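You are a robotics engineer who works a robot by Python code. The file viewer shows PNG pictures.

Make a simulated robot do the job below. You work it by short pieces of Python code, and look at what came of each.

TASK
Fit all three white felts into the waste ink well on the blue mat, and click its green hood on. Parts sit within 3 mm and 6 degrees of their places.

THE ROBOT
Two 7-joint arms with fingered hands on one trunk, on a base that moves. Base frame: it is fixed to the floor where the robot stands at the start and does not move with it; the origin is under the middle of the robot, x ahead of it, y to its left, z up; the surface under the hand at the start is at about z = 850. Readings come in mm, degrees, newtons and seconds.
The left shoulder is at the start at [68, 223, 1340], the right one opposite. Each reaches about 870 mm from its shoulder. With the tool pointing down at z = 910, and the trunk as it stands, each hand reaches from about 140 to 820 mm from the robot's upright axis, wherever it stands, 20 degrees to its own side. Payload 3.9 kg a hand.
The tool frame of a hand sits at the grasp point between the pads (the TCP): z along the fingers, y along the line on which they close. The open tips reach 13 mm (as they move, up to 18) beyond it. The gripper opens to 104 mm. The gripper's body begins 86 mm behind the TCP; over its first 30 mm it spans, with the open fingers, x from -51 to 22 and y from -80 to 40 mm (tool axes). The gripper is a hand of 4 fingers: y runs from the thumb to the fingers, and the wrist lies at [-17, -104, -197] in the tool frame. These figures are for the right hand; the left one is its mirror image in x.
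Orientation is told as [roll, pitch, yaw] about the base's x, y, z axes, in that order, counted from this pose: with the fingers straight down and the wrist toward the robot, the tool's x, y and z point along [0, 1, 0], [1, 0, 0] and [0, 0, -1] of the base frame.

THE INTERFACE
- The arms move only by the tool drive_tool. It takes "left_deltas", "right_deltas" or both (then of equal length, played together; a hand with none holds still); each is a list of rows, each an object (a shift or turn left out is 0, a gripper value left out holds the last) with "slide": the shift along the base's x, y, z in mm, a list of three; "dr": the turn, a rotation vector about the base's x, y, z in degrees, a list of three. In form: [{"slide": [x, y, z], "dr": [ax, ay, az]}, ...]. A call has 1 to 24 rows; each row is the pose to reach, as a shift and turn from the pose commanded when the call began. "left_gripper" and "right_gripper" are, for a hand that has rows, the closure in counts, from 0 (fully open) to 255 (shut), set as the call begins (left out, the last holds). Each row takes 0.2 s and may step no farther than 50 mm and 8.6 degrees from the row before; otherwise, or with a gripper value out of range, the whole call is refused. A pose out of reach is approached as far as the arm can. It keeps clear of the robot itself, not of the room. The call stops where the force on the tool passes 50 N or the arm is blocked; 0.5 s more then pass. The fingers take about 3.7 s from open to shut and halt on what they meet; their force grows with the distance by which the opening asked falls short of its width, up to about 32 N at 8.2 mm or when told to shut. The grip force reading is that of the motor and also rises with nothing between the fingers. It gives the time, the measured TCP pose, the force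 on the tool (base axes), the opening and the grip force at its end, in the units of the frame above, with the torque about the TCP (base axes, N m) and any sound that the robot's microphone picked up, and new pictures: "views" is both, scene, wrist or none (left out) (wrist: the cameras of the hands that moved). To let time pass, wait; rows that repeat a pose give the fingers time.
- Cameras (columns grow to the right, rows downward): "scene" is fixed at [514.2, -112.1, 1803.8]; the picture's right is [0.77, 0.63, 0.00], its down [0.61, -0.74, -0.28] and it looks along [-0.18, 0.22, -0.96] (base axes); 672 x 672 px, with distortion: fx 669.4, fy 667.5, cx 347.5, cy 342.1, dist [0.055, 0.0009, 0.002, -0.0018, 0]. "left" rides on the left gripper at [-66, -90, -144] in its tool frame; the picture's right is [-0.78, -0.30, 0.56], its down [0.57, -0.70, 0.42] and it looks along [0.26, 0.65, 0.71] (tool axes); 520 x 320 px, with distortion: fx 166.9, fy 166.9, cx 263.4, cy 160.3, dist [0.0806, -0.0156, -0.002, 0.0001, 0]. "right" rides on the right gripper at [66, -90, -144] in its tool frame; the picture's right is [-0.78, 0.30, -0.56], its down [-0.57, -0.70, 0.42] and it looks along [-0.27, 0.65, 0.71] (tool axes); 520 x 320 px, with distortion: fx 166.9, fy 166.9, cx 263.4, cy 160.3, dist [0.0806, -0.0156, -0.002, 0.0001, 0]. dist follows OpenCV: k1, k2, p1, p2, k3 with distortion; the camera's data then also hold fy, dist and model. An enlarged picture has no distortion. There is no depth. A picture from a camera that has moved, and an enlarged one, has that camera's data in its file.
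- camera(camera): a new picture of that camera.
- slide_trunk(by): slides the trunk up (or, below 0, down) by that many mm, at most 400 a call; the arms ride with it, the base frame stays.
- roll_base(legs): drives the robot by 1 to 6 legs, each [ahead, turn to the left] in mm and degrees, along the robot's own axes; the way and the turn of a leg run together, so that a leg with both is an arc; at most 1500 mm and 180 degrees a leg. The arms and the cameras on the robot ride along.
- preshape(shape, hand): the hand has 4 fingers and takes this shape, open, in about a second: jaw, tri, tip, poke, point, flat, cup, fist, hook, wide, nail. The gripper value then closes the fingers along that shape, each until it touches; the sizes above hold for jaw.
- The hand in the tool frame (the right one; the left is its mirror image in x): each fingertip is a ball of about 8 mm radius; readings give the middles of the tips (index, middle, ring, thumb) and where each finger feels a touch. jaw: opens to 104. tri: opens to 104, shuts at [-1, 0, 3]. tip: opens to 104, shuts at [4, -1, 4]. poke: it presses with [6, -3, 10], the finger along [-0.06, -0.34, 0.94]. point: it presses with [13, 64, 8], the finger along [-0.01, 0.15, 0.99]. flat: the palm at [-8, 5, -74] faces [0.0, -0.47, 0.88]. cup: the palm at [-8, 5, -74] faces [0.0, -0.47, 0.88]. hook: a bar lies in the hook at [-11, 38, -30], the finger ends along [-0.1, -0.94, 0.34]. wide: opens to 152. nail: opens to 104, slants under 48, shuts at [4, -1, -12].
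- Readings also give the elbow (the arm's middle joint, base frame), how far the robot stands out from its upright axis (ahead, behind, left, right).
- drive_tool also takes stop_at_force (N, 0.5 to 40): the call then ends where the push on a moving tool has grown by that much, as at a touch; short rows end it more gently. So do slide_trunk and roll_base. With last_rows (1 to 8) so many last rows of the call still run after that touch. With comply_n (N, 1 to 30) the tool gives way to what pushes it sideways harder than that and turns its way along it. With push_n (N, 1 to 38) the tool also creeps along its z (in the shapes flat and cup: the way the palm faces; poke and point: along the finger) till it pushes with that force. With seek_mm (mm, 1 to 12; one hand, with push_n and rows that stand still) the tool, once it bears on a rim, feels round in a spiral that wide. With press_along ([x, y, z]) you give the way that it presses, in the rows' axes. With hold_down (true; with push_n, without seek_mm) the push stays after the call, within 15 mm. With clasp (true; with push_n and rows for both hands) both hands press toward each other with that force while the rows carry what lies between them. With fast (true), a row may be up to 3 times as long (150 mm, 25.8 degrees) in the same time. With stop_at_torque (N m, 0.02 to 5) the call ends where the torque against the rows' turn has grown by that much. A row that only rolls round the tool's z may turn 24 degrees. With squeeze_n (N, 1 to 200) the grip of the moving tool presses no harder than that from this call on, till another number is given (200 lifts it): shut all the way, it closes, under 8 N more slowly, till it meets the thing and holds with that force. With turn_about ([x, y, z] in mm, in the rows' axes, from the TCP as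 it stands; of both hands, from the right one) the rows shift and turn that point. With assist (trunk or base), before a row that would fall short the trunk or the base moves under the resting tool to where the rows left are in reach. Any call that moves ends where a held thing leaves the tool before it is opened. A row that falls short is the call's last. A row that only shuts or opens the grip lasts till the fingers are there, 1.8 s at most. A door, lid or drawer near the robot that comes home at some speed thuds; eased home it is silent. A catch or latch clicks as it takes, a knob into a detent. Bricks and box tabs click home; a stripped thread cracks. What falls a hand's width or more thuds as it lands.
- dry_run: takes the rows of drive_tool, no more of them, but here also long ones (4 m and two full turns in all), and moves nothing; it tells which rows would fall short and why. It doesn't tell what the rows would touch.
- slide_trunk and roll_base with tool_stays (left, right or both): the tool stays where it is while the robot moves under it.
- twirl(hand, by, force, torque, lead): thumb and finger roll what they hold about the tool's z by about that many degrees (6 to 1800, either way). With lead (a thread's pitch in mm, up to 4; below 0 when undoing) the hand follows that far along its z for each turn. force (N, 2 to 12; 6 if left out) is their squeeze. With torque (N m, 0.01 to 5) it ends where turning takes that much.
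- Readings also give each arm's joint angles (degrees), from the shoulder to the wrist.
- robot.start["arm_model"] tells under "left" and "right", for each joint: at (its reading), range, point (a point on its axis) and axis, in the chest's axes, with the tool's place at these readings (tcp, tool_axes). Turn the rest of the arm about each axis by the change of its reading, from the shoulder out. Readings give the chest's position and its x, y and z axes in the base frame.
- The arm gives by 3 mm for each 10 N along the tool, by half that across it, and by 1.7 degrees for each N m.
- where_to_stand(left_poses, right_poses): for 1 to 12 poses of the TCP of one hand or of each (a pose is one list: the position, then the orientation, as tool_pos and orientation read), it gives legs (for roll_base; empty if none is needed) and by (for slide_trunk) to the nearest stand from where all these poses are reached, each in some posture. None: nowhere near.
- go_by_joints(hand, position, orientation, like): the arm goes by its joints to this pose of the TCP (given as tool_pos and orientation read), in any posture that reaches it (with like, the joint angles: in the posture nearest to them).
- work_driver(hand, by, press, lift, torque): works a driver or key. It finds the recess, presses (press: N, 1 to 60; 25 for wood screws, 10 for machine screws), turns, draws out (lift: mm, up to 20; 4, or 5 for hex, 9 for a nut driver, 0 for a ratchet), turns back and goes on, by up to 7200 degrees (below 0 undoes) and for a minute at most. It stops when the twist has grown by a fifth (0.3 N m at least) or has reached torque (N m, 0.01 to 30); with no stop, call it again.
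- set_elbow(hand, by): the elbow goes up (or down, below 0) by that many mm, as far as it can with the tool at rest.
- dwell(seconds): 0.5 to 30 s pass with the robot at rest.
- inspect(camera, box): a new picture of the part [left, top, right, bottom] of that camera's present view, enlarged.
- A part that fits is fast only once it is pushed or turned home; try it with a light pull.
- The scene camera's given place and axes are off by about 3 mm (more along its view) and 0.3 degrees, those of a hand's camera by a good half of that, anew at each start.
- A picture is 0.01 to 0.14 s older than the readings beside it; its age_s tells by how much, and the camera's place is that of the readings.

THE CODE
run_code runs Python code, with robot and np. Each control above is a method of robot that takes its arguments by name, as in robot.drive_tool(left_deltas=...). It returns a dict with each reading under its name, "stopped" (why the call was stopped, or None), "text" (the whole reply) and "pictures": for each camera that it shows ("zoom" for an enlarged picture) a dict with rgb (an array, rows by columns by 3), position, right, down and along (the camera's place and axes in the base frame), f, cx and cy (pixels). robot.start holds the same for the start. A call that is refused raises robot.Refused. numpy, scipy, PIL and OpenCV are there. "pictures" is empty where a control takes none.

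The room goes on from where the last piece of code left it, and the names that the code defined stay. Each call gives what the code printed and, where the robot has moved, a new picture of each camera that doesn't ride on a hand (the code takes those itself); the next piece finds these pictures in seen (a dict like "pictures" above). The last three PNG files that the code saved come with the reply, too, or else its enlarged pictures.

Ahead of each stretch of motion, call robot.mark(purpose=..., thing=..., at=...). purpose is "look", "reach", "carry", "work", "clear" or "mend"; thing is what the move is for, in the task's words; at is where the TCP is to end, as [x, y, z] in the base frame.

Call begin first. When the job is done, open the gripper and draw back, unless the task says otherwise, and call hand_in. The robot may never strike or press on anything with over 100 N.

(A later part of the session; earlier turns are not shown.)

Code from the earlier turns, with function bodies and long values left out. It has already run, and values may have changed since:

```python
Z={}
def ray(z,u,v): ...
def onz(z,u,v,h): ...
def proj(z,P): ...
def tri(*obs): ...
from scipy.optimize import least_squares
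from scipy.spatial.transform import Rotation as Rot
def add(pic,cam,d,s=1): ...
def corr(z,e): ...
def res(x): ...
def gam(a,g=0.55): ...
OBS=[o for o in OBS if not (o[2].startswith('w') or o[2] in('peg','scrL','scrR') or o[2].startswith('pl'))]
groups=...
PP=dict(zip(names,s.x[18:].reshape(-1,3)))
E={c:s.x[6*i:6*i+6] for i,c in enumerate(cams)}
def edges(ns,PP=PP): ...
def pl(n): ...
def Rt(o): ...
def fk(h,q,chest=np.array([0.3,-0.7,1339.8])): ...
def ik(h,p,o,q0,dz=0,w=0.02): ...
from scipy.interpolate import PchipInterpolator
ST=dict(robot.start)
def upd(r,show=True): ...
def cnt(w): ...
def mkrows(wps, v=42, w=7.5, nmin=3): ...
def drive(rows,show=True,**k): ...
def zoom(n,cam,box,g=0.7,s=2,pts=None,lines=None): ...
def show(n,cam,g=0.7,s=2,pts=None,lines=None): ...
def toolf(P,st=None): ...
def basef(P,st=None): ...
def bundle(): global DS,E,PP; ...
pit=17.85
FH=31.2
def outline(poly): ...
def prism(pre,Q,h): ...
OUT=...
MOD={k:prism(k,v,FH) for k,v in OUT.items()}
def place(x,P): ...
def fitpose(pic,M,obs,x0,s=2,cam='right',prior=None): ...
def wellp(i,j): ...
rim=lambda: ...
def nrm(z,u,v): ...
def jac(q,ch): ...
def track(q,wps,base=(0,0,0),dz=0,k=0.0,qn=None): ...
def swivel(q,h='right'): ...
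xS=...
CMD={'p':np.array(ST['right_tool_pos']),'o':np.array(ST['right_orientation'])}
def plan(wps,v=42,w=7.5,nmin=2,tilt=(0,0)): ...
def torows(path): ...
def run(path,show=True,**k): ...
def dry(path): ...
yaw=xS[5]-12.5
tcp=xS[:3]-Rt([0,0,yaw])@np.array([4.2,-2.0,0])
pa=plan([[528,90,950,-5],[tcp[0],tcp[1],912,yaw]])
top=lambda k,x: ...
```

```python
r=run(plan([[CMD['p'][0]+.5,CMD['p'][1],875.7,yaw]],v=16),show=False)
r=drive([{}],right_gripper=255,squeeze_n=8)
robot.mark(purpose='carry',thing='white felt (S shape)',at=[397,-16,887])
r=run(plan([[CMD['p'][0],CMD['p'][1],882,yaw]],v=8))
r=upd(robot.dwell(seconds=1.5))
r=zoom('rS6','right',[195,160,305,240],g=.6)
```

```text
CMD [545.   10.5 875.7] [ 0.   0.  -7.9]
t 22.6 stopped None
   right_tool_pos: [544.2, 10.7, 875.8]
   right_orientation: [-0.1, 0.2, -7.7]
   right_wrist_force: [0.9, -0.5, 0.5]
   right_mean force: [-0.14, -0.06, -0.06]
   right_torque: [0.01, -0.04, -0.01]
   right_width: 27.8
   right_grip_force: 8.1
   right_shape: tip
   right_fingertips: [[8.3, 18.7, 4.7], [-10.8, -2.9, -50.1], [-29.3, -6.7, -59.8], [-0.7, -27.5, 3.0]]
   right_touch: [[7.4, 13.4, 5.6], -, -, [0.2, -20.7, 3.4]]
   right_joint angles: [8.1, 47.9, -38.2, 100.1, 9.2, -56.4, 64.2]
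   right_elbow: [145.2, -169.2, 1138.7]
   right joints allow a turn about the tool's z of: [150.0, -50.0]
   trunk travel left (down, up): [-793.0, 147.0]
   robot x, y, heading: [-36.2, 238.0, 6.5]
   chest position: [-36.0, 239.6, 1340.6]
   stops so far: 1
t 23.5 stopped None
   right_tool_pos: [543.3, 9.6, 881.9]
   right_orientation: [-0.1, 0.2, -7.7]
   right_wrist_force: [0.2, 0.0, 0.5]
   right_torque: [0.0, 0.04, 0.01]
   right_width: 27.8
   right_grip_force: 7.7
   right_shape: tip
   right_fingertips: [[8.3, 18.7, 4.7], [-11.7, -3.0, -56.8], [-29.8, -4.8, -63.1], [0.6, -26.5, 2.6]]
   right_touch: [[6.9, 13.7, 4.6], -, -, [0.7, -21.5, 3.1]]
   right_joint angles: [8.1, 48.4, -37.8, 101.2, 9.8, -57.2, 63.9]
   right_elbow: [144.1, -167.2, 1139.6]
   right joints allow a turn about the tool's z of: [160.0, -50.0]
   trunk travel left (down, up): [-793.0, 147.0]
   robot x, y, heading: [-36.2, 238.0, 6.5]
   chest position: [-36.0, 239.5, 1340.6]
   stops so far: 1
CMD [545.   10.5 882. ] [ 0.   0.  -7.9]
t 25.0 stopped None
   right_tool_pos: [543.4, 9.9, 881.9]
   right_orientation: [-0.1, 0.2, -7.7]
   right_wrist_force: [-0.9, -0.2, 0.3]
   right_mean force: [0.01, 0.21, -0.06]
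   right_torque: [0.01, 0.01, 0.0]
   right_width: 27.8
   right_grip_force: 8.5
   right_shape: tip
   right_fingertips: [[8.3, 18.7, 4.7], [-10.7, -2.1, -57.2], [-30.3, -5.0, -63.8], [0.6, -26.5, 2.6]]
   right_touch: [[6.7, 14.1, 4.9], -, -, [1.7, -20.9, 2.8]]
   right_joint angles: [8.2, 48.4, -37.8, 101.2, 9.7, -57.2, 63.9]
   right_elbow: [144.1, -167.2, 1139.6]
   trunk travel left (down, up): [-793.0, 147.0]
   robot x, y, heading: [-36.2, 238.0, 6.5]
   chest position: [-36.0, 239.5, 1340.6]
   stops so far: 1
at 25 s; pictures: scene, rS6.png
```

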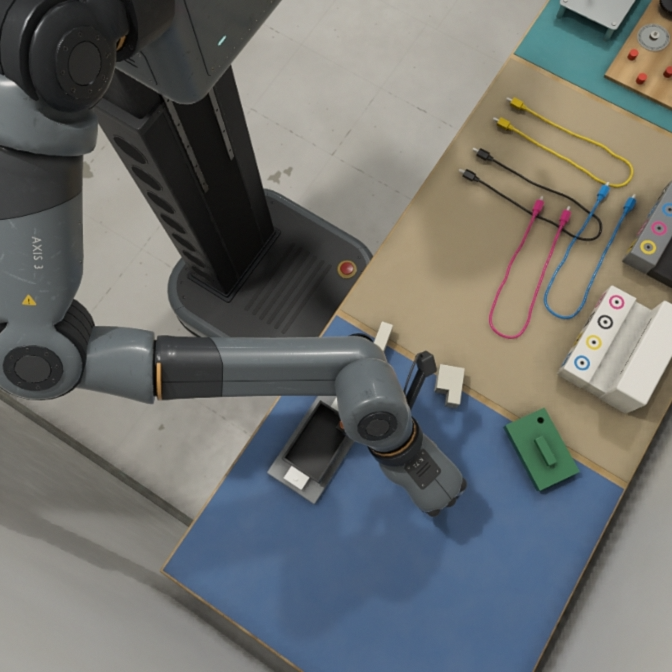

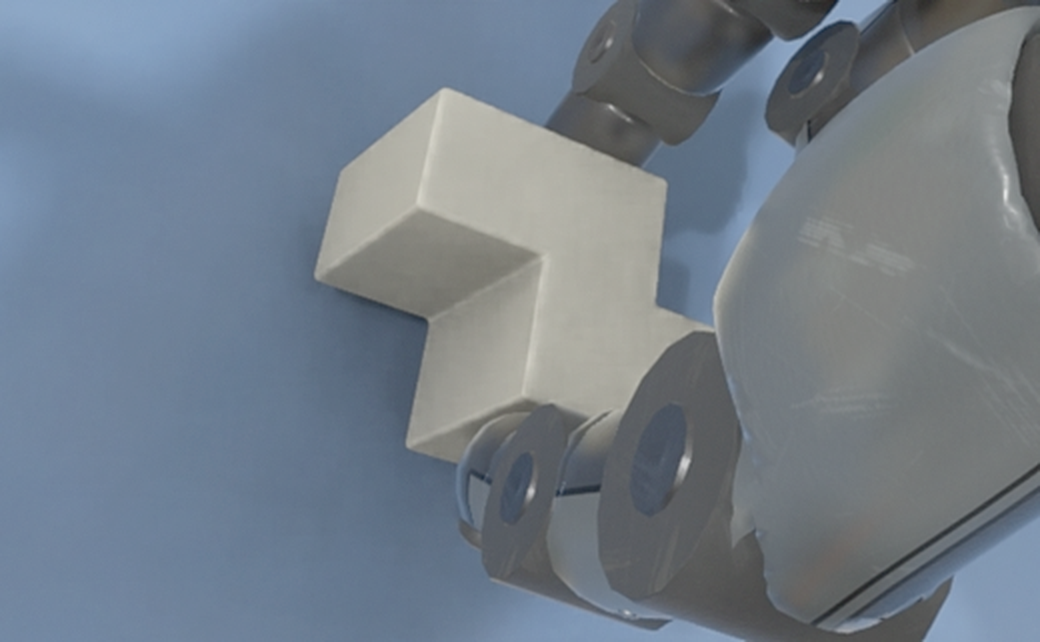

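```python
obsS=dict(S4=(443,86),S3=(416,206),S2=(543,256),S5=(668,180),S6=(657,306),S3b=(313,277),S4b=(340,172),S2b=(428,319),S1b=(405,447),S1=(526,398))
x=fitpose('rS6',MOD['S'],obsS,[*xS[:2],887,0,0,4.6]);print(toolf(x[:3]))
x=fitpose('rS6',MOD['S'],obsS,[*xS[:2],887,0,0,4.6],prior=[50,50,.3,50,50,50]);print(toolf(x[:3]),toolf(Z['rS6']['position']))
rel=x[5]-ST['right_orientation'][2];off=toolf(x[:3]);yaw=96.9-rel
tS=wellp(1,3.5)-Rt([0,0,yaw])@off;print(rel,tS)
p=CMD['p']
pa=plan([[p[0]-1,p[1],905,-6],[505,3,955,15],[430,-12,958,62],[tS[0],tS[1],945,yaw]]);dry(pa)
r=run(pa)
r=zoom('rS7','right',[150,140,310,250],g=.55,lines=rim())
```

```text
fit [540.1  14.8 889.1  -0.   -0.2   6. ] rms px 0.7 sd [0.2 0.2 0.5 0.2 0.2 0.2]
[ 4.4 -4.  -7.2]
fit [540.8  14.2 887.6   0.2  -0.1   6. ] rms px 0.86 sd [0.2 0.1 0.3 0.2 0.2 0.2]
[ 3.9 -3.2 -5.7] [  66.2  -89.4 -143.3]
13.711549303747514 [397.4 -15.3 873.5]
15 every row is in reach
t 28.3 stopped None
   right_tool_pos: [396.1, -14.9, 944.9]
   right_orientation: [-0.2, -0.1, 83.2]
   right_wrist_force: [0.6, 0.6, -0.5]
   right_torque: [0.03, 0.02, -0.03]
   right_width: 27.8
   right_grip_force: 8.4
   right_shape: tip
   right_fingertips: [[8.3, 18.7, 4.7], [-10.7, -2.1, -57.2], [-30.3, -5.0, -63.8], [0.6, -26.5, 2.6]]
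   right_touch: [[6.6, 13.9, 5.0], -, -, [1.4, -20.7, 3.2]]
   right_joint angles: [7.7, 89.8, -36.6, 119.4, 111.5, -41.4, -64.5]
   right_elbow: [132.7, -256.1, 1324.1]
   right joints allow a turn about the tool's z of: [20.0, -160.0]
   trunk travel left (down, up): [-793.0, 147.0]
   robot x, y, heading: [-36.2, 238.0, 6.5]
   chest position: [-36.1, 239.5, 1341.1]
   stops so far: 1
CMD [397.4 -15.3 945. ] [ 0.   0.  83.2]
at 28 s; pictures: scene, rS7.png
```

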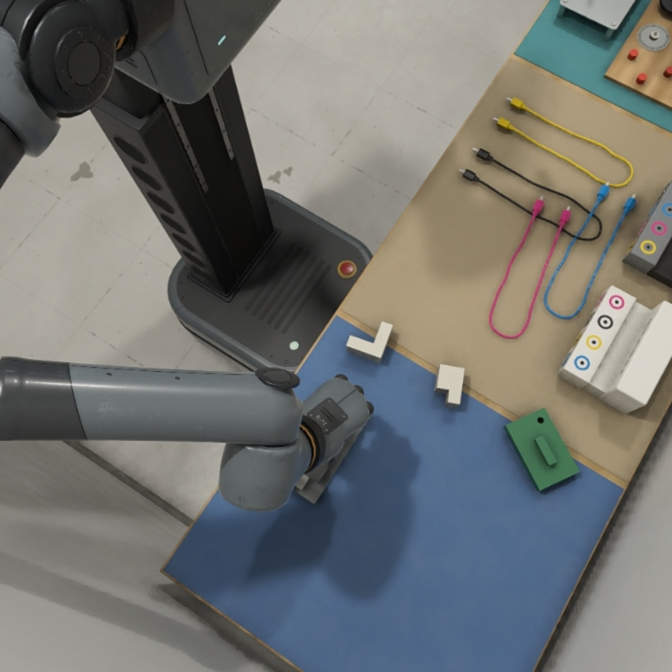

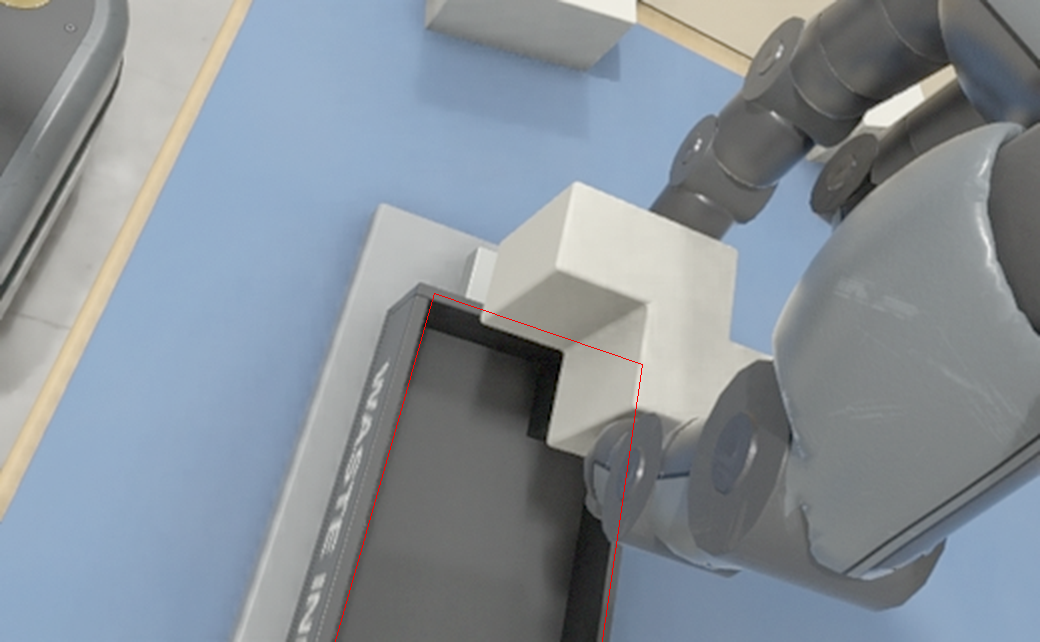

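```python
wk=['wNL','wNR','wFR','wFL','iNL','iNR','iFR','iFL','bk','bkb']
print(dict(zip(wk,proj(corr(robot.camera(camera='right')['pictures']['right'],E['right']),[PP[k] for k in wk]))))
r=zoom('rW1','right',[185,168,270,226],g=.5,pts=[PP[k] for k in wk])
r=zoom('rW2','right',[160,250,265,320],g=.5,pts=[PP[k] for k in wk])
r=zoom('rL1','right',[195,100,280,160],g=.8,pts=[PP['L%d'%i] for i in range(1,7)])
```

```text
{'wNL': array([215.5, 187.1]), 'wNR': array([187.3, 278.4]), 'wFR': array([242.3, 283.3]), 'wFL': array([254.1, 200.3]), 'iNL': array([216.9, 189.7]), 'iNR': array([191.4, 274.7]), 'iFR': array([240.7, 279.5]), 'iFL': array([252.1, 201.6]), 'bk': array([238.5, 210.7]), 'bkb': array([233.1, 213.2])}
at 28 s; pictures: rW1.png, rW2.png, rL1.png
```

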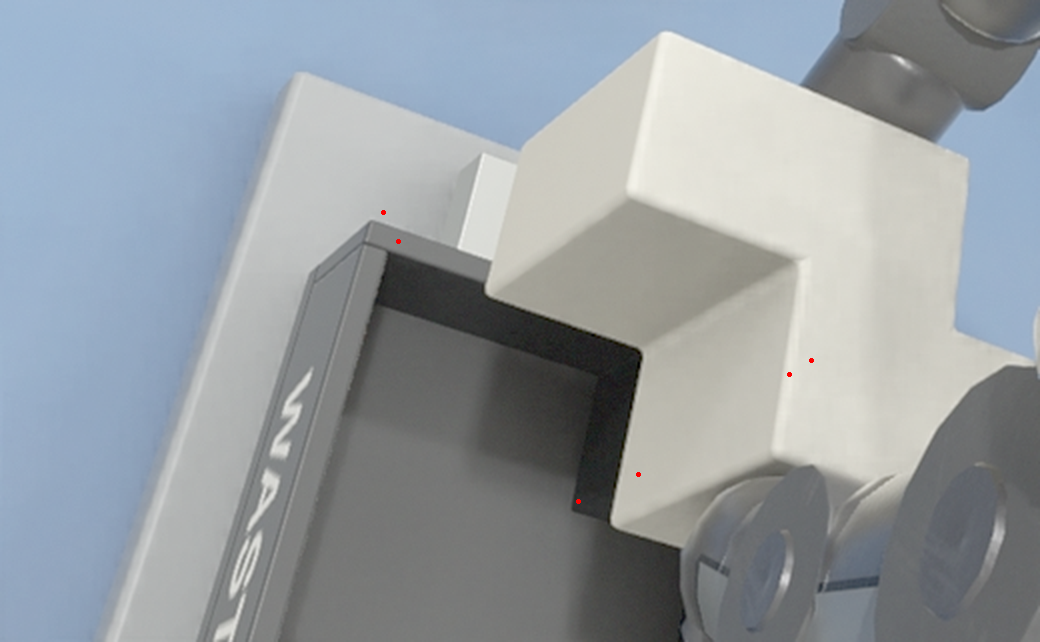

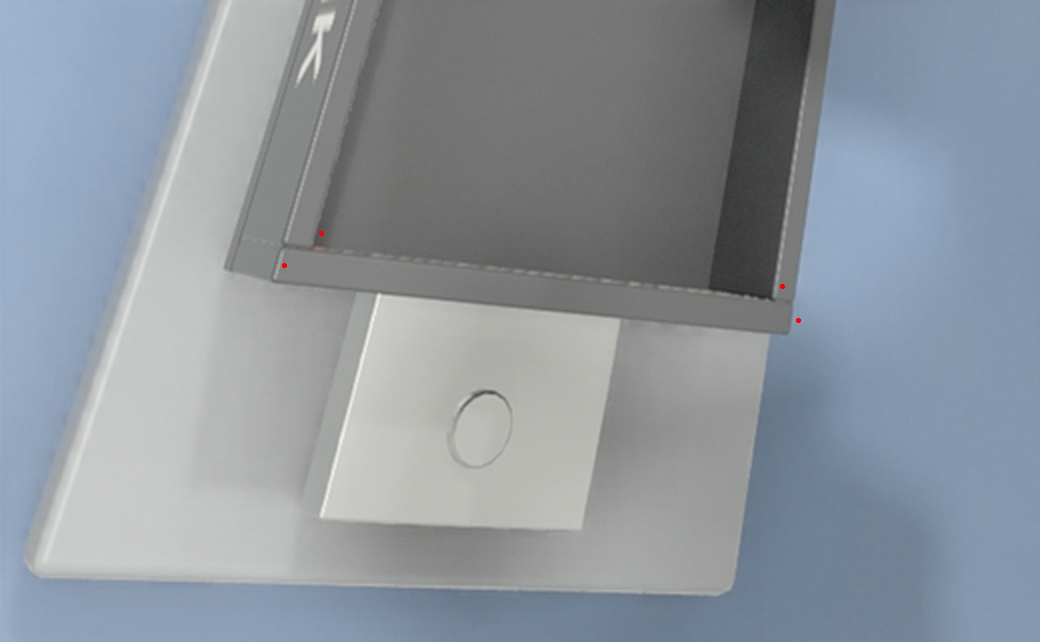

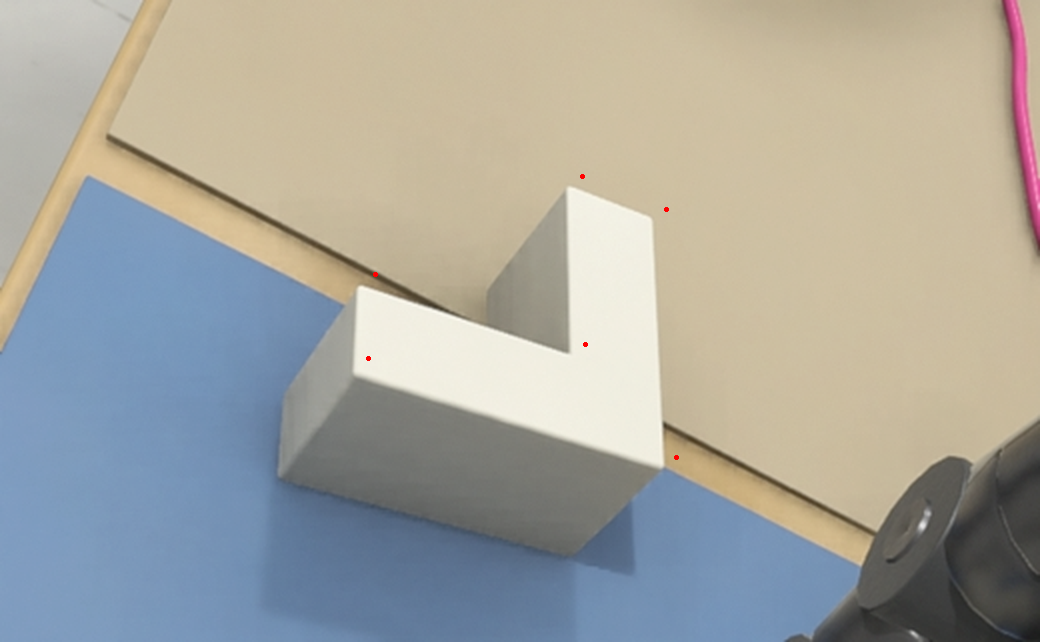

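```python
add('rW1','right',dict(wNL=(371,220),iNL=(386,251),iNLb=(376,303),bkb=(572,510)),2)
add('wA','scene',dict(iNLb=(204,274)),1.5)
add('rW2','right',dict(wNR=(274,282),wFR=(790,334),iNR=(313,247),iFR=(773,299),scrR=(482,429)),2)
add('rL1','right',dict(L1=(567,185),L2=(653,218),L3=(664,468),L4=(352,376),L5=(357,285),L6=(570,353),L3b=(572,556),L4b=(276,477)),2)
add('fL','scene',dict(L1=(440,152),L2=(540,187),L3=(425,492),L4=(105,374),L5=(143,282),L6=(361,358),L3b=(418,544),L4b=(107,433)))
groups[2]+=['L%d'%i for i in range(1,7)];groups[-1]+=['L3b','L4b'];groups.append(['bkb','iNLb'])
bundle()
for n in wk+['iNLb','peg','L1','L3','L3b','P1','S1b','H1','k1']:print(n,PP[n])
edges(['wFL','wNL','wNR','wFR']);edges(['iFL','iNL','iNR','iFR']);edges(['L%d'%i for i in range(1,7)])
```

```text
91.38402953927131 199 
 [[-3.56  2.13 -1.58 -0.05 -0.41 -0.04]
 [ 0.26 -0.3   1.79 -0.05 -0.04  0.02]
 [ 0.79 -1.61 -0.29 -0.04  0.1  -0.06]
 [ 0.04 -0.05  0.3  -0.02 -0.01  0.01]
 [ 0.16 -0.26  0.06 -0.11  0.08  0.07]
 [-0.02 -0.25  0.02  0.12 -0.06 -0.11]
 [-0.01  0.24 -0.13 -0.02  0.02  0.02]]
wNL [361.2  -1.5 879.5]
wNR [372.7 -97.1 879.6]
wFR [432.7 -89.8 879.5]
wFL [421.1   5.7 879.6]
iNL [364.2  -4.  879.6]
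iNR [375.1 -93.6 879.7]
iFR [429.6 -87.  879.5]
iFL [418.5   2.5 879.5]
bk [402.9 -17.2 877.9]
bkb [402.7 -18.  865.5]
iNLb [366.9  -4.9 866.5]
peg [409.7  -9.2 908.8]
L1 [356.2 144.3 880.6]
L3 [388.8 100.  880.7]
L3b [388.9 100.  849.4]
P1 [460.3 146.3 880.5]
S1b [543.9  27.8 849.5]
H1 [610.9 193.  866.9]
k1 [630.9 155.4 877.2]
wFL wNL 60.4 -173.2
wNL wNR 96.3 -83.1
wNR wFR 60.5 7.0
wFR wFL 96.2 96.9
iFL iNL 54.7 -173.2
iNL iNR 90.2 -83.1
iNR iFR 54.9 6.9
iFR iFL 90.2 97.0
L1 L2 16.7 18.7
L2 L3 52.4 -71.3
L3 L4 52.6 -161.3
L4 L5 16.3 108.6
L5 L6 35.9 19.3
L6 L1 35.7 108.7
at 28 s; pictures: none, as the robot has not moved
```

```python
OBS=[o for o in OBS if o[2]!='iNLb'];groups.pop()
bundle()
for n in wk+['peg']:print(n,PP[n])
edges(['wFL','wNL','wNR','wFR']);edges(['iFL','iNL','iNR','iFR'])
wc=np.mean([PP[k] for k in wk[:8]],axis=0);wa=6.9;print(wc)
Rw=Rot.from_euler('z',wa,degrees=True)
MW={k:Rw.inv().apply(PP[k]-wc) for k in wk+['peg','scrR','scrL']};print(MW)
oS=dict(S4=(664,29),S3=(627,194),S2=(803,261),S5=(970,157),S6=(955,331),S3b=(484,294),S4b=(521,149),S2b=(641,351),S1b=(610,526),S1=(777,457))
def relfit(pic,k,of,ow,x0,s=2,zs=.3):
    xf=fitpose(pic,MOD[k],of,x0,s=s,prior=[50,50,zs,50,50,50])
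    return xf
for zs in (50,.3):
    x=fitpose('rW1',MOD['S'],oS,[393,-19,950.3,0,0,96.9],prior=[50,50,zs,50,50,50]);print(toolf(x[:3]))
    B=Rw.inv().apply(place(x,[MOD['S']['S%db'%i] for i in range(1,9)])-wc);print(B.mean(0),'want',[0,1.5*pit])
```

```text
50.497820267510555 196 
 [[-3.39  2.08 -2.05 -0.04 -0.42 -0.03]
 [ 0.19 -0.12  1.7  -0.04 -0.04  0.03]
 [ 0.77 -1.29 -0.29 -0.01  0.08 -0.03]
 [ 0.03 -0.02  0.29 -0.01 -0.02  0.01]
 [ 0.13 -0.2   0.11 -0.07  0.06  0.08]
 [ 0.02 -0.22 -0.02  0.1  -0.06 -0.11]
 [-0.02  0.21 -0.14 -0.03  0.02  0.02]]
wNL [361.   -1.5 879.5]
wNR [372.5 -97.1 879.6]
wFR [432.5 -89.8 879.5]
wFL [420.9   5.7 879.5]
iNL [364.   -4.  879.5]
iNR [374.9 -93.6 879.7]
iFR [429.4 -87.  879.5]
iFL [418.4   2.5 879.5]
bk [402.7 -17.2 878. ]
bkb [402.8 -17.3 861.8]
peg [409.5  -9.2 908.7]
wFL wNL 60.4 -173.1
wNL wNR 96.3 -83.1
wNR wFR 60.4 7.0
wFR wFL 96.2 96.9
iFL iNL 54.7 -173.1
iNL iNR 90.2 -83.1
iNR iFR 54.9 6.9
iFR iFL 90.2 97.0
[396.7 -45.6 879.5]
{'wNL': array([-30.2,  48.1,  -0. ]), 'wNR': array([-30.2, -48.2,   0.1]), 'wFR': array([ 30.2, -48.2,  -0. ]), 'wFL': array([30.2, 48. , -0. ]), 'iNL': array([-27.4,  45.2,  -0. ]), 'iNR': array([-27.4, -45. ,   0.1]), 'iFR': array([ 27.5, -45. ,  -0.1]), 'iFL': array([27.3, 45.2, -0. ]), 'bk': array([ 9.4, 27.5, -1.5]), 'bkb': array([  9.4,  27.3, -17.7]), 'peg': array([17.1, 34.6, 29.2]), 'scrR': array([ -0.2, -59.9, -12. ]), 'scrL': array([ -0. ,  59.9, -12. ])}
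fit [391.6 -19.6 950.9   0.2   0.2  96.8] rms px 0.75 sd [0.1 0.2 0.3 0.2 0.2 0.2]
[ 3.9 -5.2 -6. ]
[-2.1 26.3 40.1] want [0, 26.775000000000002]
fit [391.7 -19.4 950.5   0.3   0.2  96.8] rms px 0.76 sd [0.1 0.1 0.2 0.2 0.2 0.2]
[ 3.8 -5.  -5.7]
[-1.9 26.5 39.8] want [0, 26.775000000000002]
at 28 s; pictures: none, as the robot has not moved
```

```python
k=[k for k in DS if np.allclose(k[1:],Z['rW1']['position'],atol=.2)][0]
E0=E['right'].copy();E['right']=E0+DS[k]
x=fitpose('rW1',MOD['S'],oS,[393,-19,950.3,0,0,96.9],prior=[50,50,.5,50,50,50]);E['right']=E0
b=Rw.inv().apply(place(x,[0,0,-FH])-wc);print(b)
d=Rw.apply([-0.1-b[0],26.2-b[1],0]);print(d)
p=CMD['p']+d
r=run(plan([[p[0],p[1],910,yaw]],v=14))
r=zoom('rW3','right',[195,168,290,232],g=.5,pts=[PP[k] for k in wk])
r=zoom('rW4','right',[165,255,275,320],g=.5,pts=[PP[k] for k in wk])
```

```text
fit [391.9 -19.4 950.8   0.2   0.2  96.7] rms px 0.75 sd [0.1 0.2 0.3 0.2 0.2 0.2]
[-1.7 26.5 40. ]
[ 1.6 -0.1  0. ]
t 29.4 stopped None
   right_tool_pos: [398.6, -15.5, 909.5]
   right_orientation: [0.0, -0.1, 83.1]
   right_wrist_force: [-0.4, 0.1, -0.6]
   right_torque: [0.02, 0.01, 0.01]
   right_width: 27.8
   right_grip_force: 8.0
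   right_shape: tip
   right_fingertips: [[8.3, 18.7, 4.7], [-10.7, -2.1, -57.2], [-30.3, -5.0, -63.8], [0.6, -26.5, 2.6]]
   right_touch: [[7.1, 14.5, 5.3], -, -, [1.1, -21.2, 2.6]]
   right_joint angles: [8.1, 84.2, -39.4, 114.9, 107.6, -41.6, -65.8]
   right_elbow: [133.0, -254.1, 1297.9]
   right joints allow a turn about the tool's z of: [20.0, -160.0]
   trunk travel left (down, up): [-793.0, 147.0]
   robot x, y, heading: [-36.2, 238.0, 6.5]
   chest position: [-36.0, 239.4, 1341.1]
   stops so far: 1
CMD [399.1 -15.4 910. ] [ 0.   0.  83.2]
at 29 s; pictures: scene, rW3.png, rW4.png
```

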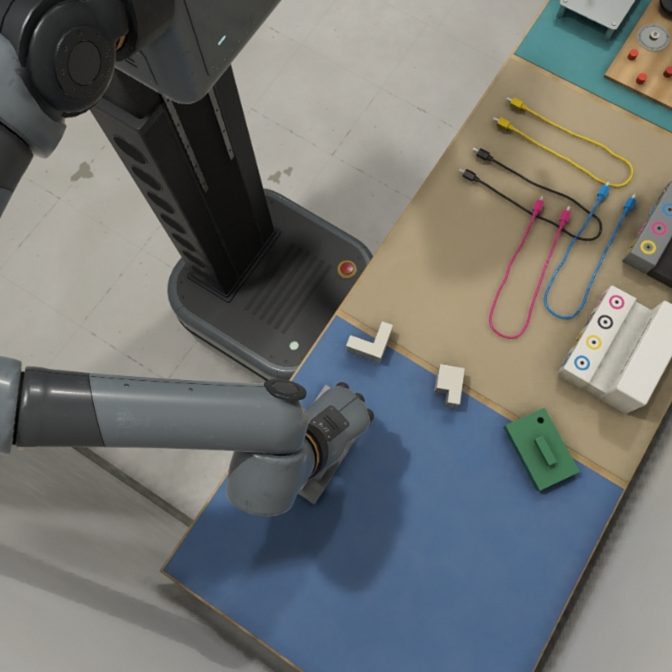

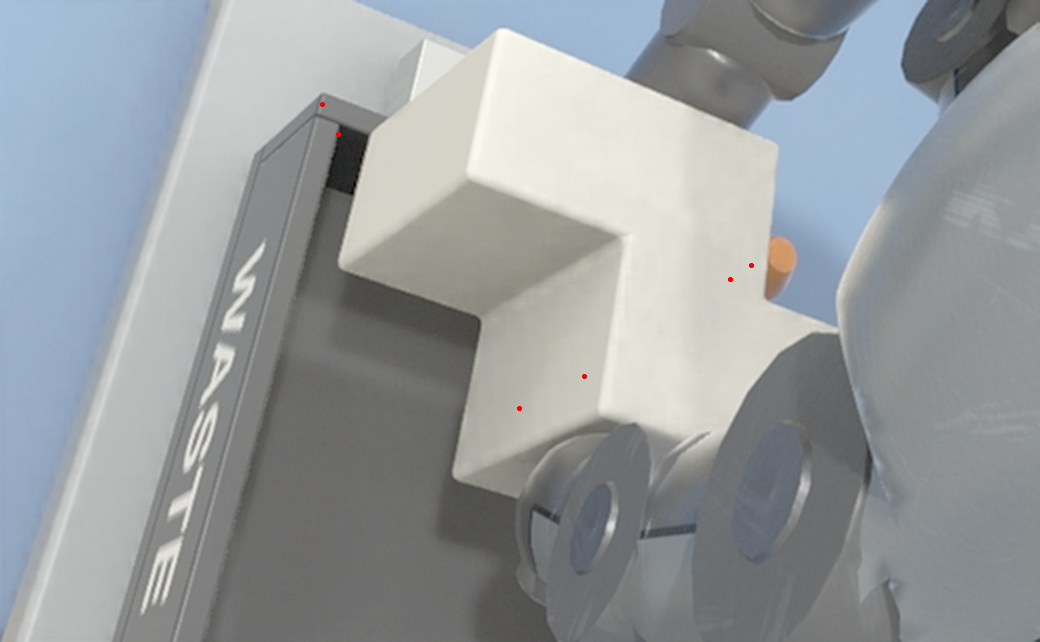

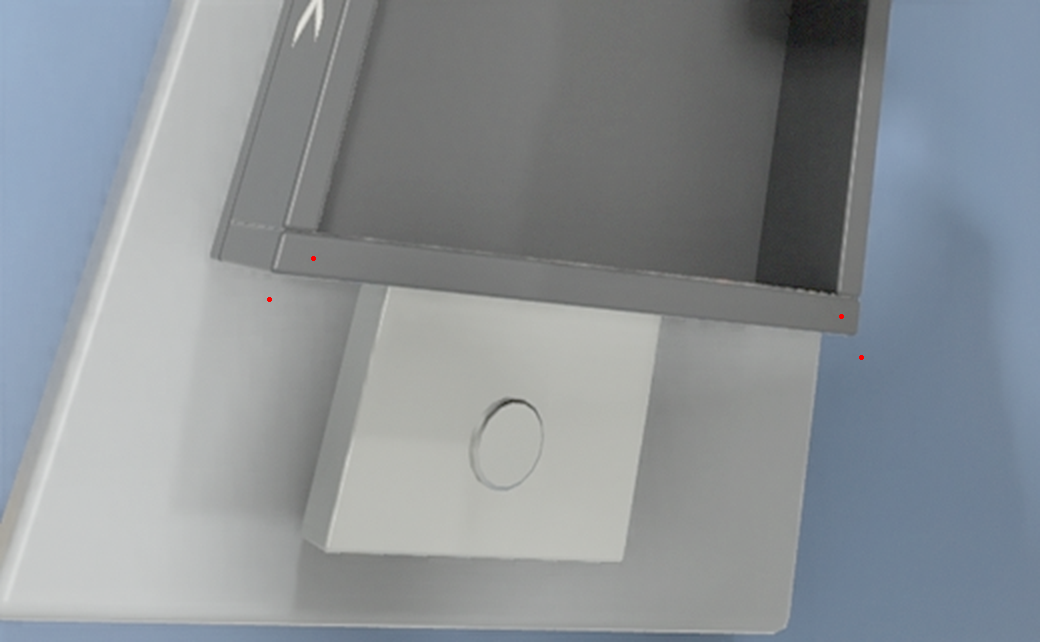

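```python
def stancefit(d,s=2,P=None):
    P=P or PP
    def f(e):
        r=[]
        for pic,ob in d.items():
            zc=corr(Z[pic],E['right']+e);X=np.array([P[k] for k in ob]);dist=((X-zc['position'])@zc['along']).mean()
            r+=list(((proj(zc,X)-((np.array(list(ob.values()))+.5)/s-.5))/(0.2*zc['f']/dist)).ravel())
        return np.r_[r,e/np.array([1.]*3+[.15]*3)]
    r=least_squares(f,np.zeros(6))
    with np.printoptions(precision=2):print('stance',r.x,'cost',round(r.cost,1),'res',r.fun[:-6])
    return r.x
def inwell(pic,k,ob,x0,e,zs=.5,s=2,h=FH):
    E0=E['right'].copy();E['right']=E0+e
    x=fitpose(pic,MOD[k],ob,x0,s=s,prior=[50,50,zs,50,50,50]);E['right']=E0
    b=Rw.inv().apply(place(x,[0,0,-h])-wc);t=Rw.inv().apply(x[:3]-wc);print('bottom in well',b,'top',t,'yaw',round(x[5]-wa,1));return x,b
e=stancefit({'rW3':dict(wNL=(324,92),iNL=(340,123),peg=(780,255)),'rW4':dict(wNR=(272,272),iNR=(317,231),iFR=(838,294),wFR=(857,335),scrR=(510,444))})
oS=dict(S4=(500,27),S3=(466,175),S2=(627,236),S5=(779,143),S6=(765,300),S3b=(337,266),S4b=(370,134),S2b=(481,318),S1b=(451,477),S1=(602,414))
for zs in (50,.5):x,b=inwell('rW3','S',oS,[393,-19,915.3,0,0,96.9],e,zs)
print(toolf(Z['rW3']['position']))
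```

```text
stance [ 0.54  0.97 -1.87 -0.03 -0.01 -0.  ] cost 14.4 res [-1.22  1.11 -1.39  0.41  4.05 -0.14  0.18 -0.01 -0.68  0.5  -0.14 -0.45 -0.04 -1.01 -0.81 -0.32]
fit [394.3 -20.7 917.4   0.3   0.   96.7] rms px 0.58 sd [0.2 0.2 0.4 0.2 0.2 0.2]
bottom in well [ 0.5 25.   6.6] top [ 0.7 25.  37.8] yaw 89.8
fit [394.6 -20.3 916.6   0.4   0.1  96.7] rms px 0.66 sd [0.1 0.2 0.3 0.2 0.2 0.2]
bottom in well [ 0.8 25.3  5.9] top [ 1.  25.4 37.1] yaw 89.8
[  66.3  -89.9 -143.5]
at 29 s; pictures: none, as the robot has not moved
```

```python
add('rW3','right',dict(wNL=(324,92),iNL=(340,123),peg=(780,255)),2)
add('rW4','right',dict(wNR=(272,272),iNR=(317,231),iFR=(838,294),wFR=(857,335),scrR=(510,444)),2)
bundle()
wc=np.mean([PP[k] for k in wk[:8]],axis=0);print(wc)
MW={k:Rw.inv().apply(PP[k]-wc) for k in wk+['peg','scrR','scrL']};print(MW)
e=stancefit({'rW3':dict(wNL=(324,92),iNL=(340,123),peg=(780,255)),'rW4':dict(wNR=(272,272),iNR=(317,231),iFR=(838,294),wFR=(857,335),scrR=(510,444))})
for zs in (50,.5):x,b=inwell('rW3','S',oS,[393,-19,915.3,0,0,96.9],e,zs)
```

```text
53.54731292933132 212 
 [[-3.36  1.97 -2.08 -0.01 -0.43 -0.02]
 [-0.01  0.3   1.6  -0.04 -0.05  0.04]
 [ 0.41 -1.03 -0.69 -0.01  0.09 -0.03]
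 [-0.    0.05  0.27 -0.01 -0.02  0.01]
 [ 0.04 -0.69  0.67 -0.03  0.08  0.11]
 [ 0.18  0.51 -0.77 -0.04 -0.01 -0.04]
 [-0.08 -0.21  0.02  0.1  -0.05 -0.1 ]
 [-0.07  0.21 -0.04 -0.04  0.02  0.02]]
[396.3 -45.2 879.2]
{'wNL': array([-30.1,  48.1,  -0. ]), 'wNR': array([-30.3, -48.2,   0.1]), 'wFR': array([ 30.2, -48.2,  -0.1]), 'wFL': array([30.3, 48.1, -0. ]), 'iNL': array([-27.4,  45.2,   0. ]), 'iNR': array([-27.4, -45. ,   0.1]), 'iFR': array([ 27.4, -45.1,  -0.1]), 'iFL': array([27.3, 45.2, -0. ]), 'bk': array([ 9.4, 27.5, -1.5]), 'bkb': array([  9.4,  27.4, -17.7]), 'peg': array([17.1, 34.9, 27.5]), 'scrR': array([ -0.2, -59.9, -11.9]), 'scrL': array([ -0. ,  59.9, -11.9])}
stance [ 0.21  0.53 -0.85 -0.02 -0.03 -0.06] cost 1.3 res [-0.21  0.15 -0.37 -0.42  0.37  0.49  0.22 -0.02 -0.31  0.29  0.3  -0.06  0.37 -0.39 -0.31 -0.  ]
fit [393.9 -20.3 916.6   0.3   0.   96.7] rms px 0.58 sd [0.2 0.2 0.4 0.2 0.2 0.2]
bottom in well [ 0.5 25.   6.3] top [ 0.6 25.  37.5] yaw 89.8
fit [394.1 -20.  916.2   0.4   0.1  96.7] rms px 0.61 sd [0.1 0.2 0.3 0.2 0.2 0.2]
bottom in well [ 0.7 25.2  5.8] top [ 0.9 25.2 37. ] yaw 89.8
at 29 s; pictures: none, as the robot has not moved
```

```python
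p=CMD['p'].copy();d1=Rw.apply([-0.6,1.1,0]);d2=Rw.apply([-0.6,2.0,0])
o=np.array([0,0,yaw+.2])
pa=[(p+d1+[0,0,-3],o),(p+d1+[0,0,-7],o),(p+d1+[0,0,-11],o),(p+d2+[0,0,-15],o),(p+d2+[0,0,-18],o),(p+d2+[0,0,-20],o)]
r=run(pa,stop_at_force=3)
r=zoom('rW5','right',[195,160,300,235],g=.5,pts=[PP[k] for k in wk])
```

```text
t 30.9 stopped None
   right_tool_pos: [398.6, -14.0, 890.5]
   right_orientation: [0.0, -0.1, 83.1]
   right_wrist_force: [0.5, -0.5, 0.2]
   right_torque: [0.02, -0.01, 0.02]
   right_width: 27.8
   right_grip_force: 7.8
   right_shape: tip
   right_fingertips: [[7.5, 18.1, 5.0], [-10.7, -2.1, -57.2], [-30.3, -5.0, -63.8], [0.6, -26.5, 2.6]]
   right_touch: [[7.7, 13.7, 5.1], -, -, [1.2, -21.1, 2.9]]
   right_joint angles: [8.2, 81.3, -41.0, 112.8, 105.3, -41.1, -66.3]
   right_elbow: [135.0, -247.8, 1281.5]
   right joints allow a turn about the tool's z of: [20.0, -160.0]
   trunk travel left (down, up): [-793.0, 147.0]
   robot x, y, heading: [-36.2, 238.0, 6.5]
   chest position: [-36.0, 239.4, 1341.1]
   stops so far: 1
CMD [398.2 -13.4 890. ] [ 0.   0.  83.4]
at 31 s; pictures: scene, rW5.png
```

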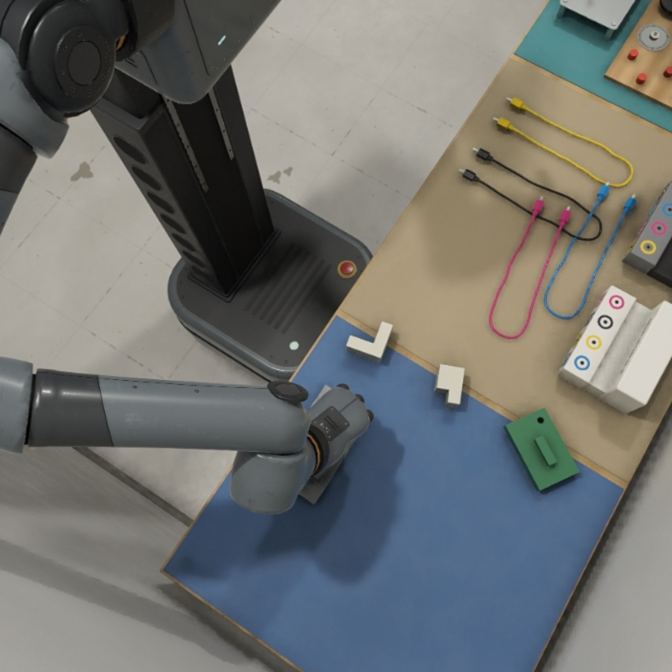

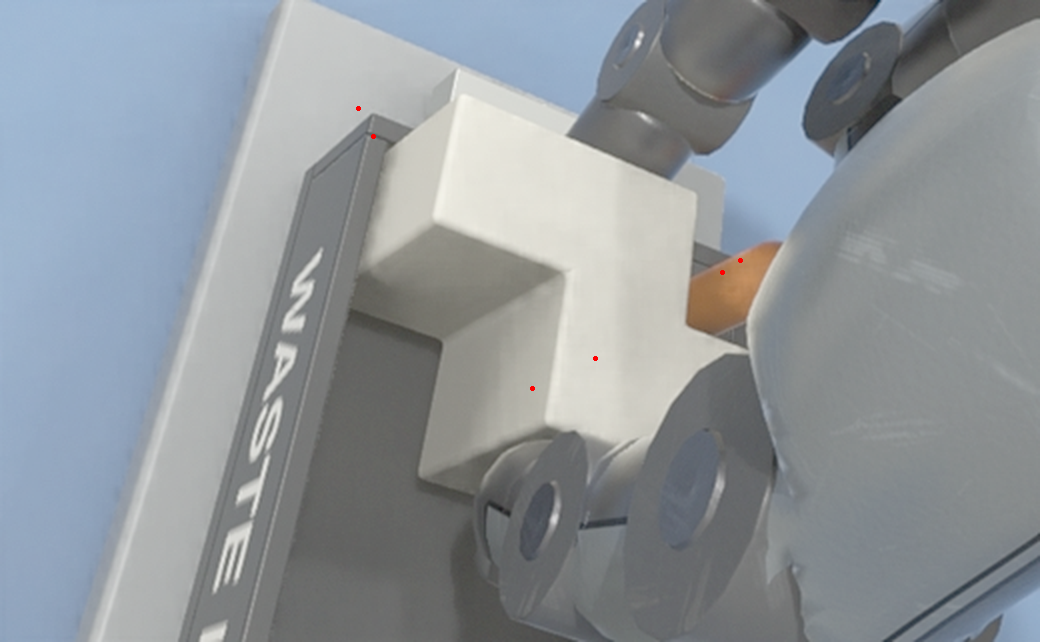

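```python
def pose2d(k):
    A=OUT[k];B=np.array([PP[k+str(i+1)] for i in range(len(A))])
    r=least_squares(lambda x:(place(np.r_[x[:2],0,0,0,x[2]],np.c_[A,np.zeros(len(A))])[:,:2]-B[:,:2]).ravel(),[*B.mean(0)[:2],20])
    print(np.abs(r.fun).max());return np.r_[r.x[:2],B[:,2].mean(),0,0,r.x[2]]
xP=pose2d('P');xL=pose2d('L');print(xP,xL)
p=CMD['p'].copy();y0=CMD['o'][2]
robot.mark(purpose='clear',thing='white felt (S shape)',at=[float(p[0]),float(p[1]),925])
r=drive([{}],right_gripper=cnt(46))
yaw=xP[5]-13.3
tcp=xP[:3]-Rt([0,0,yaw])@np.array([4.2,-2.5,0]);tcp[2]=875.7;print(tcp)
r=zoom('rW6','right',[195,160,300,235],g=.5)
```

```text
0.31171688401292386
0.2920082025709547
[483.3 140.1 880.2   0.    0.   29. ] [360.6 100.  880.2   0.    0.   18.7]
t 32.4 stopped None
   right_tool_pos: [398.7, -14.1, 890.5]
   right_orientation: [-0.1, -0.1, 83.1]
   right_wrist_force: [0.2, -0.7, 0.6]
   right_mean force: [-0.24, -0.16, -0.01]
   right_torque: [0.0, 0.01, 0.02]
   right_width: 45.4
   right_grip_force: 0.0
   right_shape: tip
   right_fingertips: [[9.3, 29.9, 5.5], [-11.3, -3.1, -46.7], [-29.8, -7.4, -54.8], [0.9, -32.5, 2.2]]
   right_joint angles: [8.2, 81.3, -41.0, 112.8, 105.3, -41.1, -66.2]
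   right_elbow: [135.0, -247.8, 1281.5]
   right joints allow a turn about the tool's z of: [20.0, -160.0]
   trunk travel left (down, up): [-793.0, 147.0]
   robot x, y, heading: [-36.2, 238.0, 6.5]
   chest position: [-36.0, 239.5, 1341.1]
   stops so far: 1
[486.9 136.7 875.7]
at 32 s; pictures: scene, rW6.png
```

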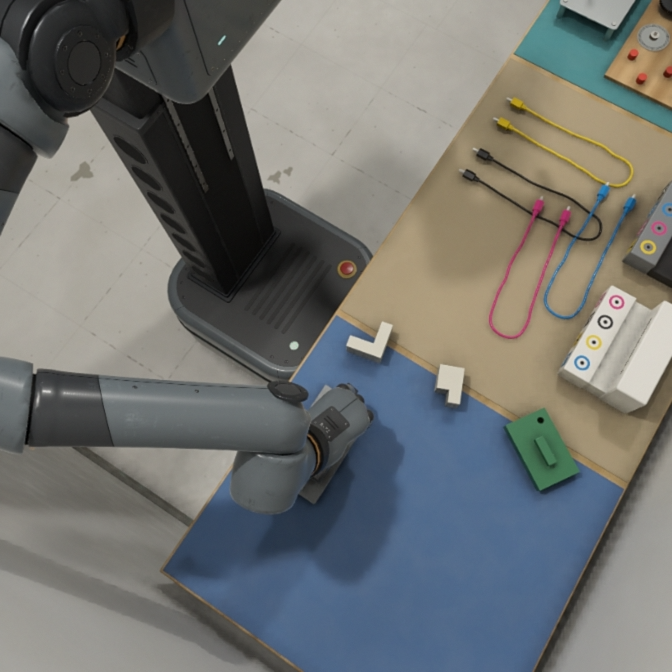

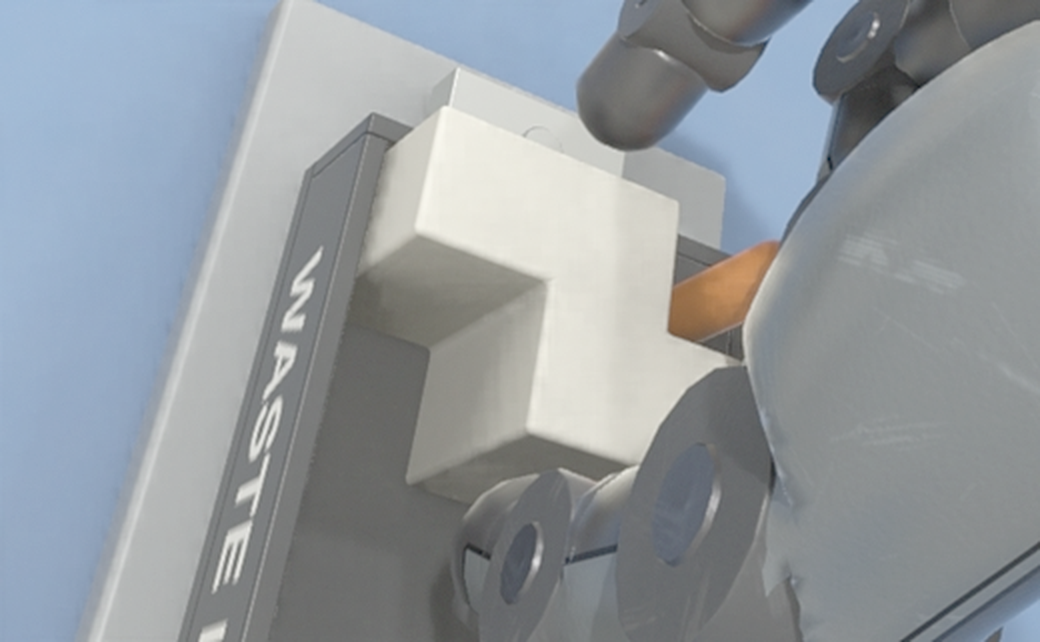

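```python
gP=place(xP,[0,-2.5,0])
tcp=gP-Rt([0,0,yaw])@np.array([4.2,-2.5,0]);tcp[2]=875.7;print(tcp)
p=CMD['p'].copy();y0=CMD['o'][2]
pa=plan([[p[0],p[1],915,y0],[p[0]+8,p[1]+14,940,y0-5],[465,105,938,30],[tcp[0],tcp[1],912,yaw]]);dry(pa)
O=lambda y:np.array([0,0,y])
test=[(np.array(a[:3]),O(a[3])) for a in ([400,-10,940,83],[*tcp,yaw],[470,110,950,45],[440,50,950,85],[410,-10,950,125],[390,-50,940,173.5],[390,-50,890,173.5],[390,-50,930,173.5],[360,100,920,185],[360,100,876,185])]
dry(test)
robot.mark(purpose='reach',thing='white felt (P shape)',at=[float(x) for x in tcp])
r=run(pa,right_gripper=cnt(54))
r=zoom('rP1','right',[195,160,305,240],g=.8,pts=top('P',xP))
r=zoom('wS','scene',[285,385,375,475],g=.7,s=1.5,lines=rim())
```

```text
[488.1 134.5 875.7]
11 every row is in reach
10 every row is in reach
t 35.1 stopped None
   right_tool_pos: [486.8, 134.2, 911.2]
   right_orientation: [-0.1, 0.1, 15.8]
   right_wrist_force: [-0.1, -0.3, -0.3]
   right_torque: [-0.03, -0.01, 0.01]
   right_width: 52.6
   right_grip_force: 0.0
   right_shape: tip
   right_fingertips: [[10.9, 34.1, 5.4], [-11.6, -2.8, -45.5], [-29.4, -6.7, -52.7], [-1.0, -35.5, 2.7]]
   right_joint angles: [8.5, 45.1, -44.1, 114.0, 9.8, -59.5, 49.5]
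   right_elbow: [142.7, -154.5, 1128.8]
   right joints allow a turn about the tool's z of: [100.0, -230.0]
   trunk travel left (down, up): [-793.0, 147.0]
   robot x, y, heading: [-36.2, 238.0, 6.5]
   chest position: [-36.0, 239.6, 1341.0]
   stops so far: 1
CMD [488.1 134.5 912. ] [ 0.   0.  15.7]
at 35 s; pictures: scene, rP1.png, wS.png
```

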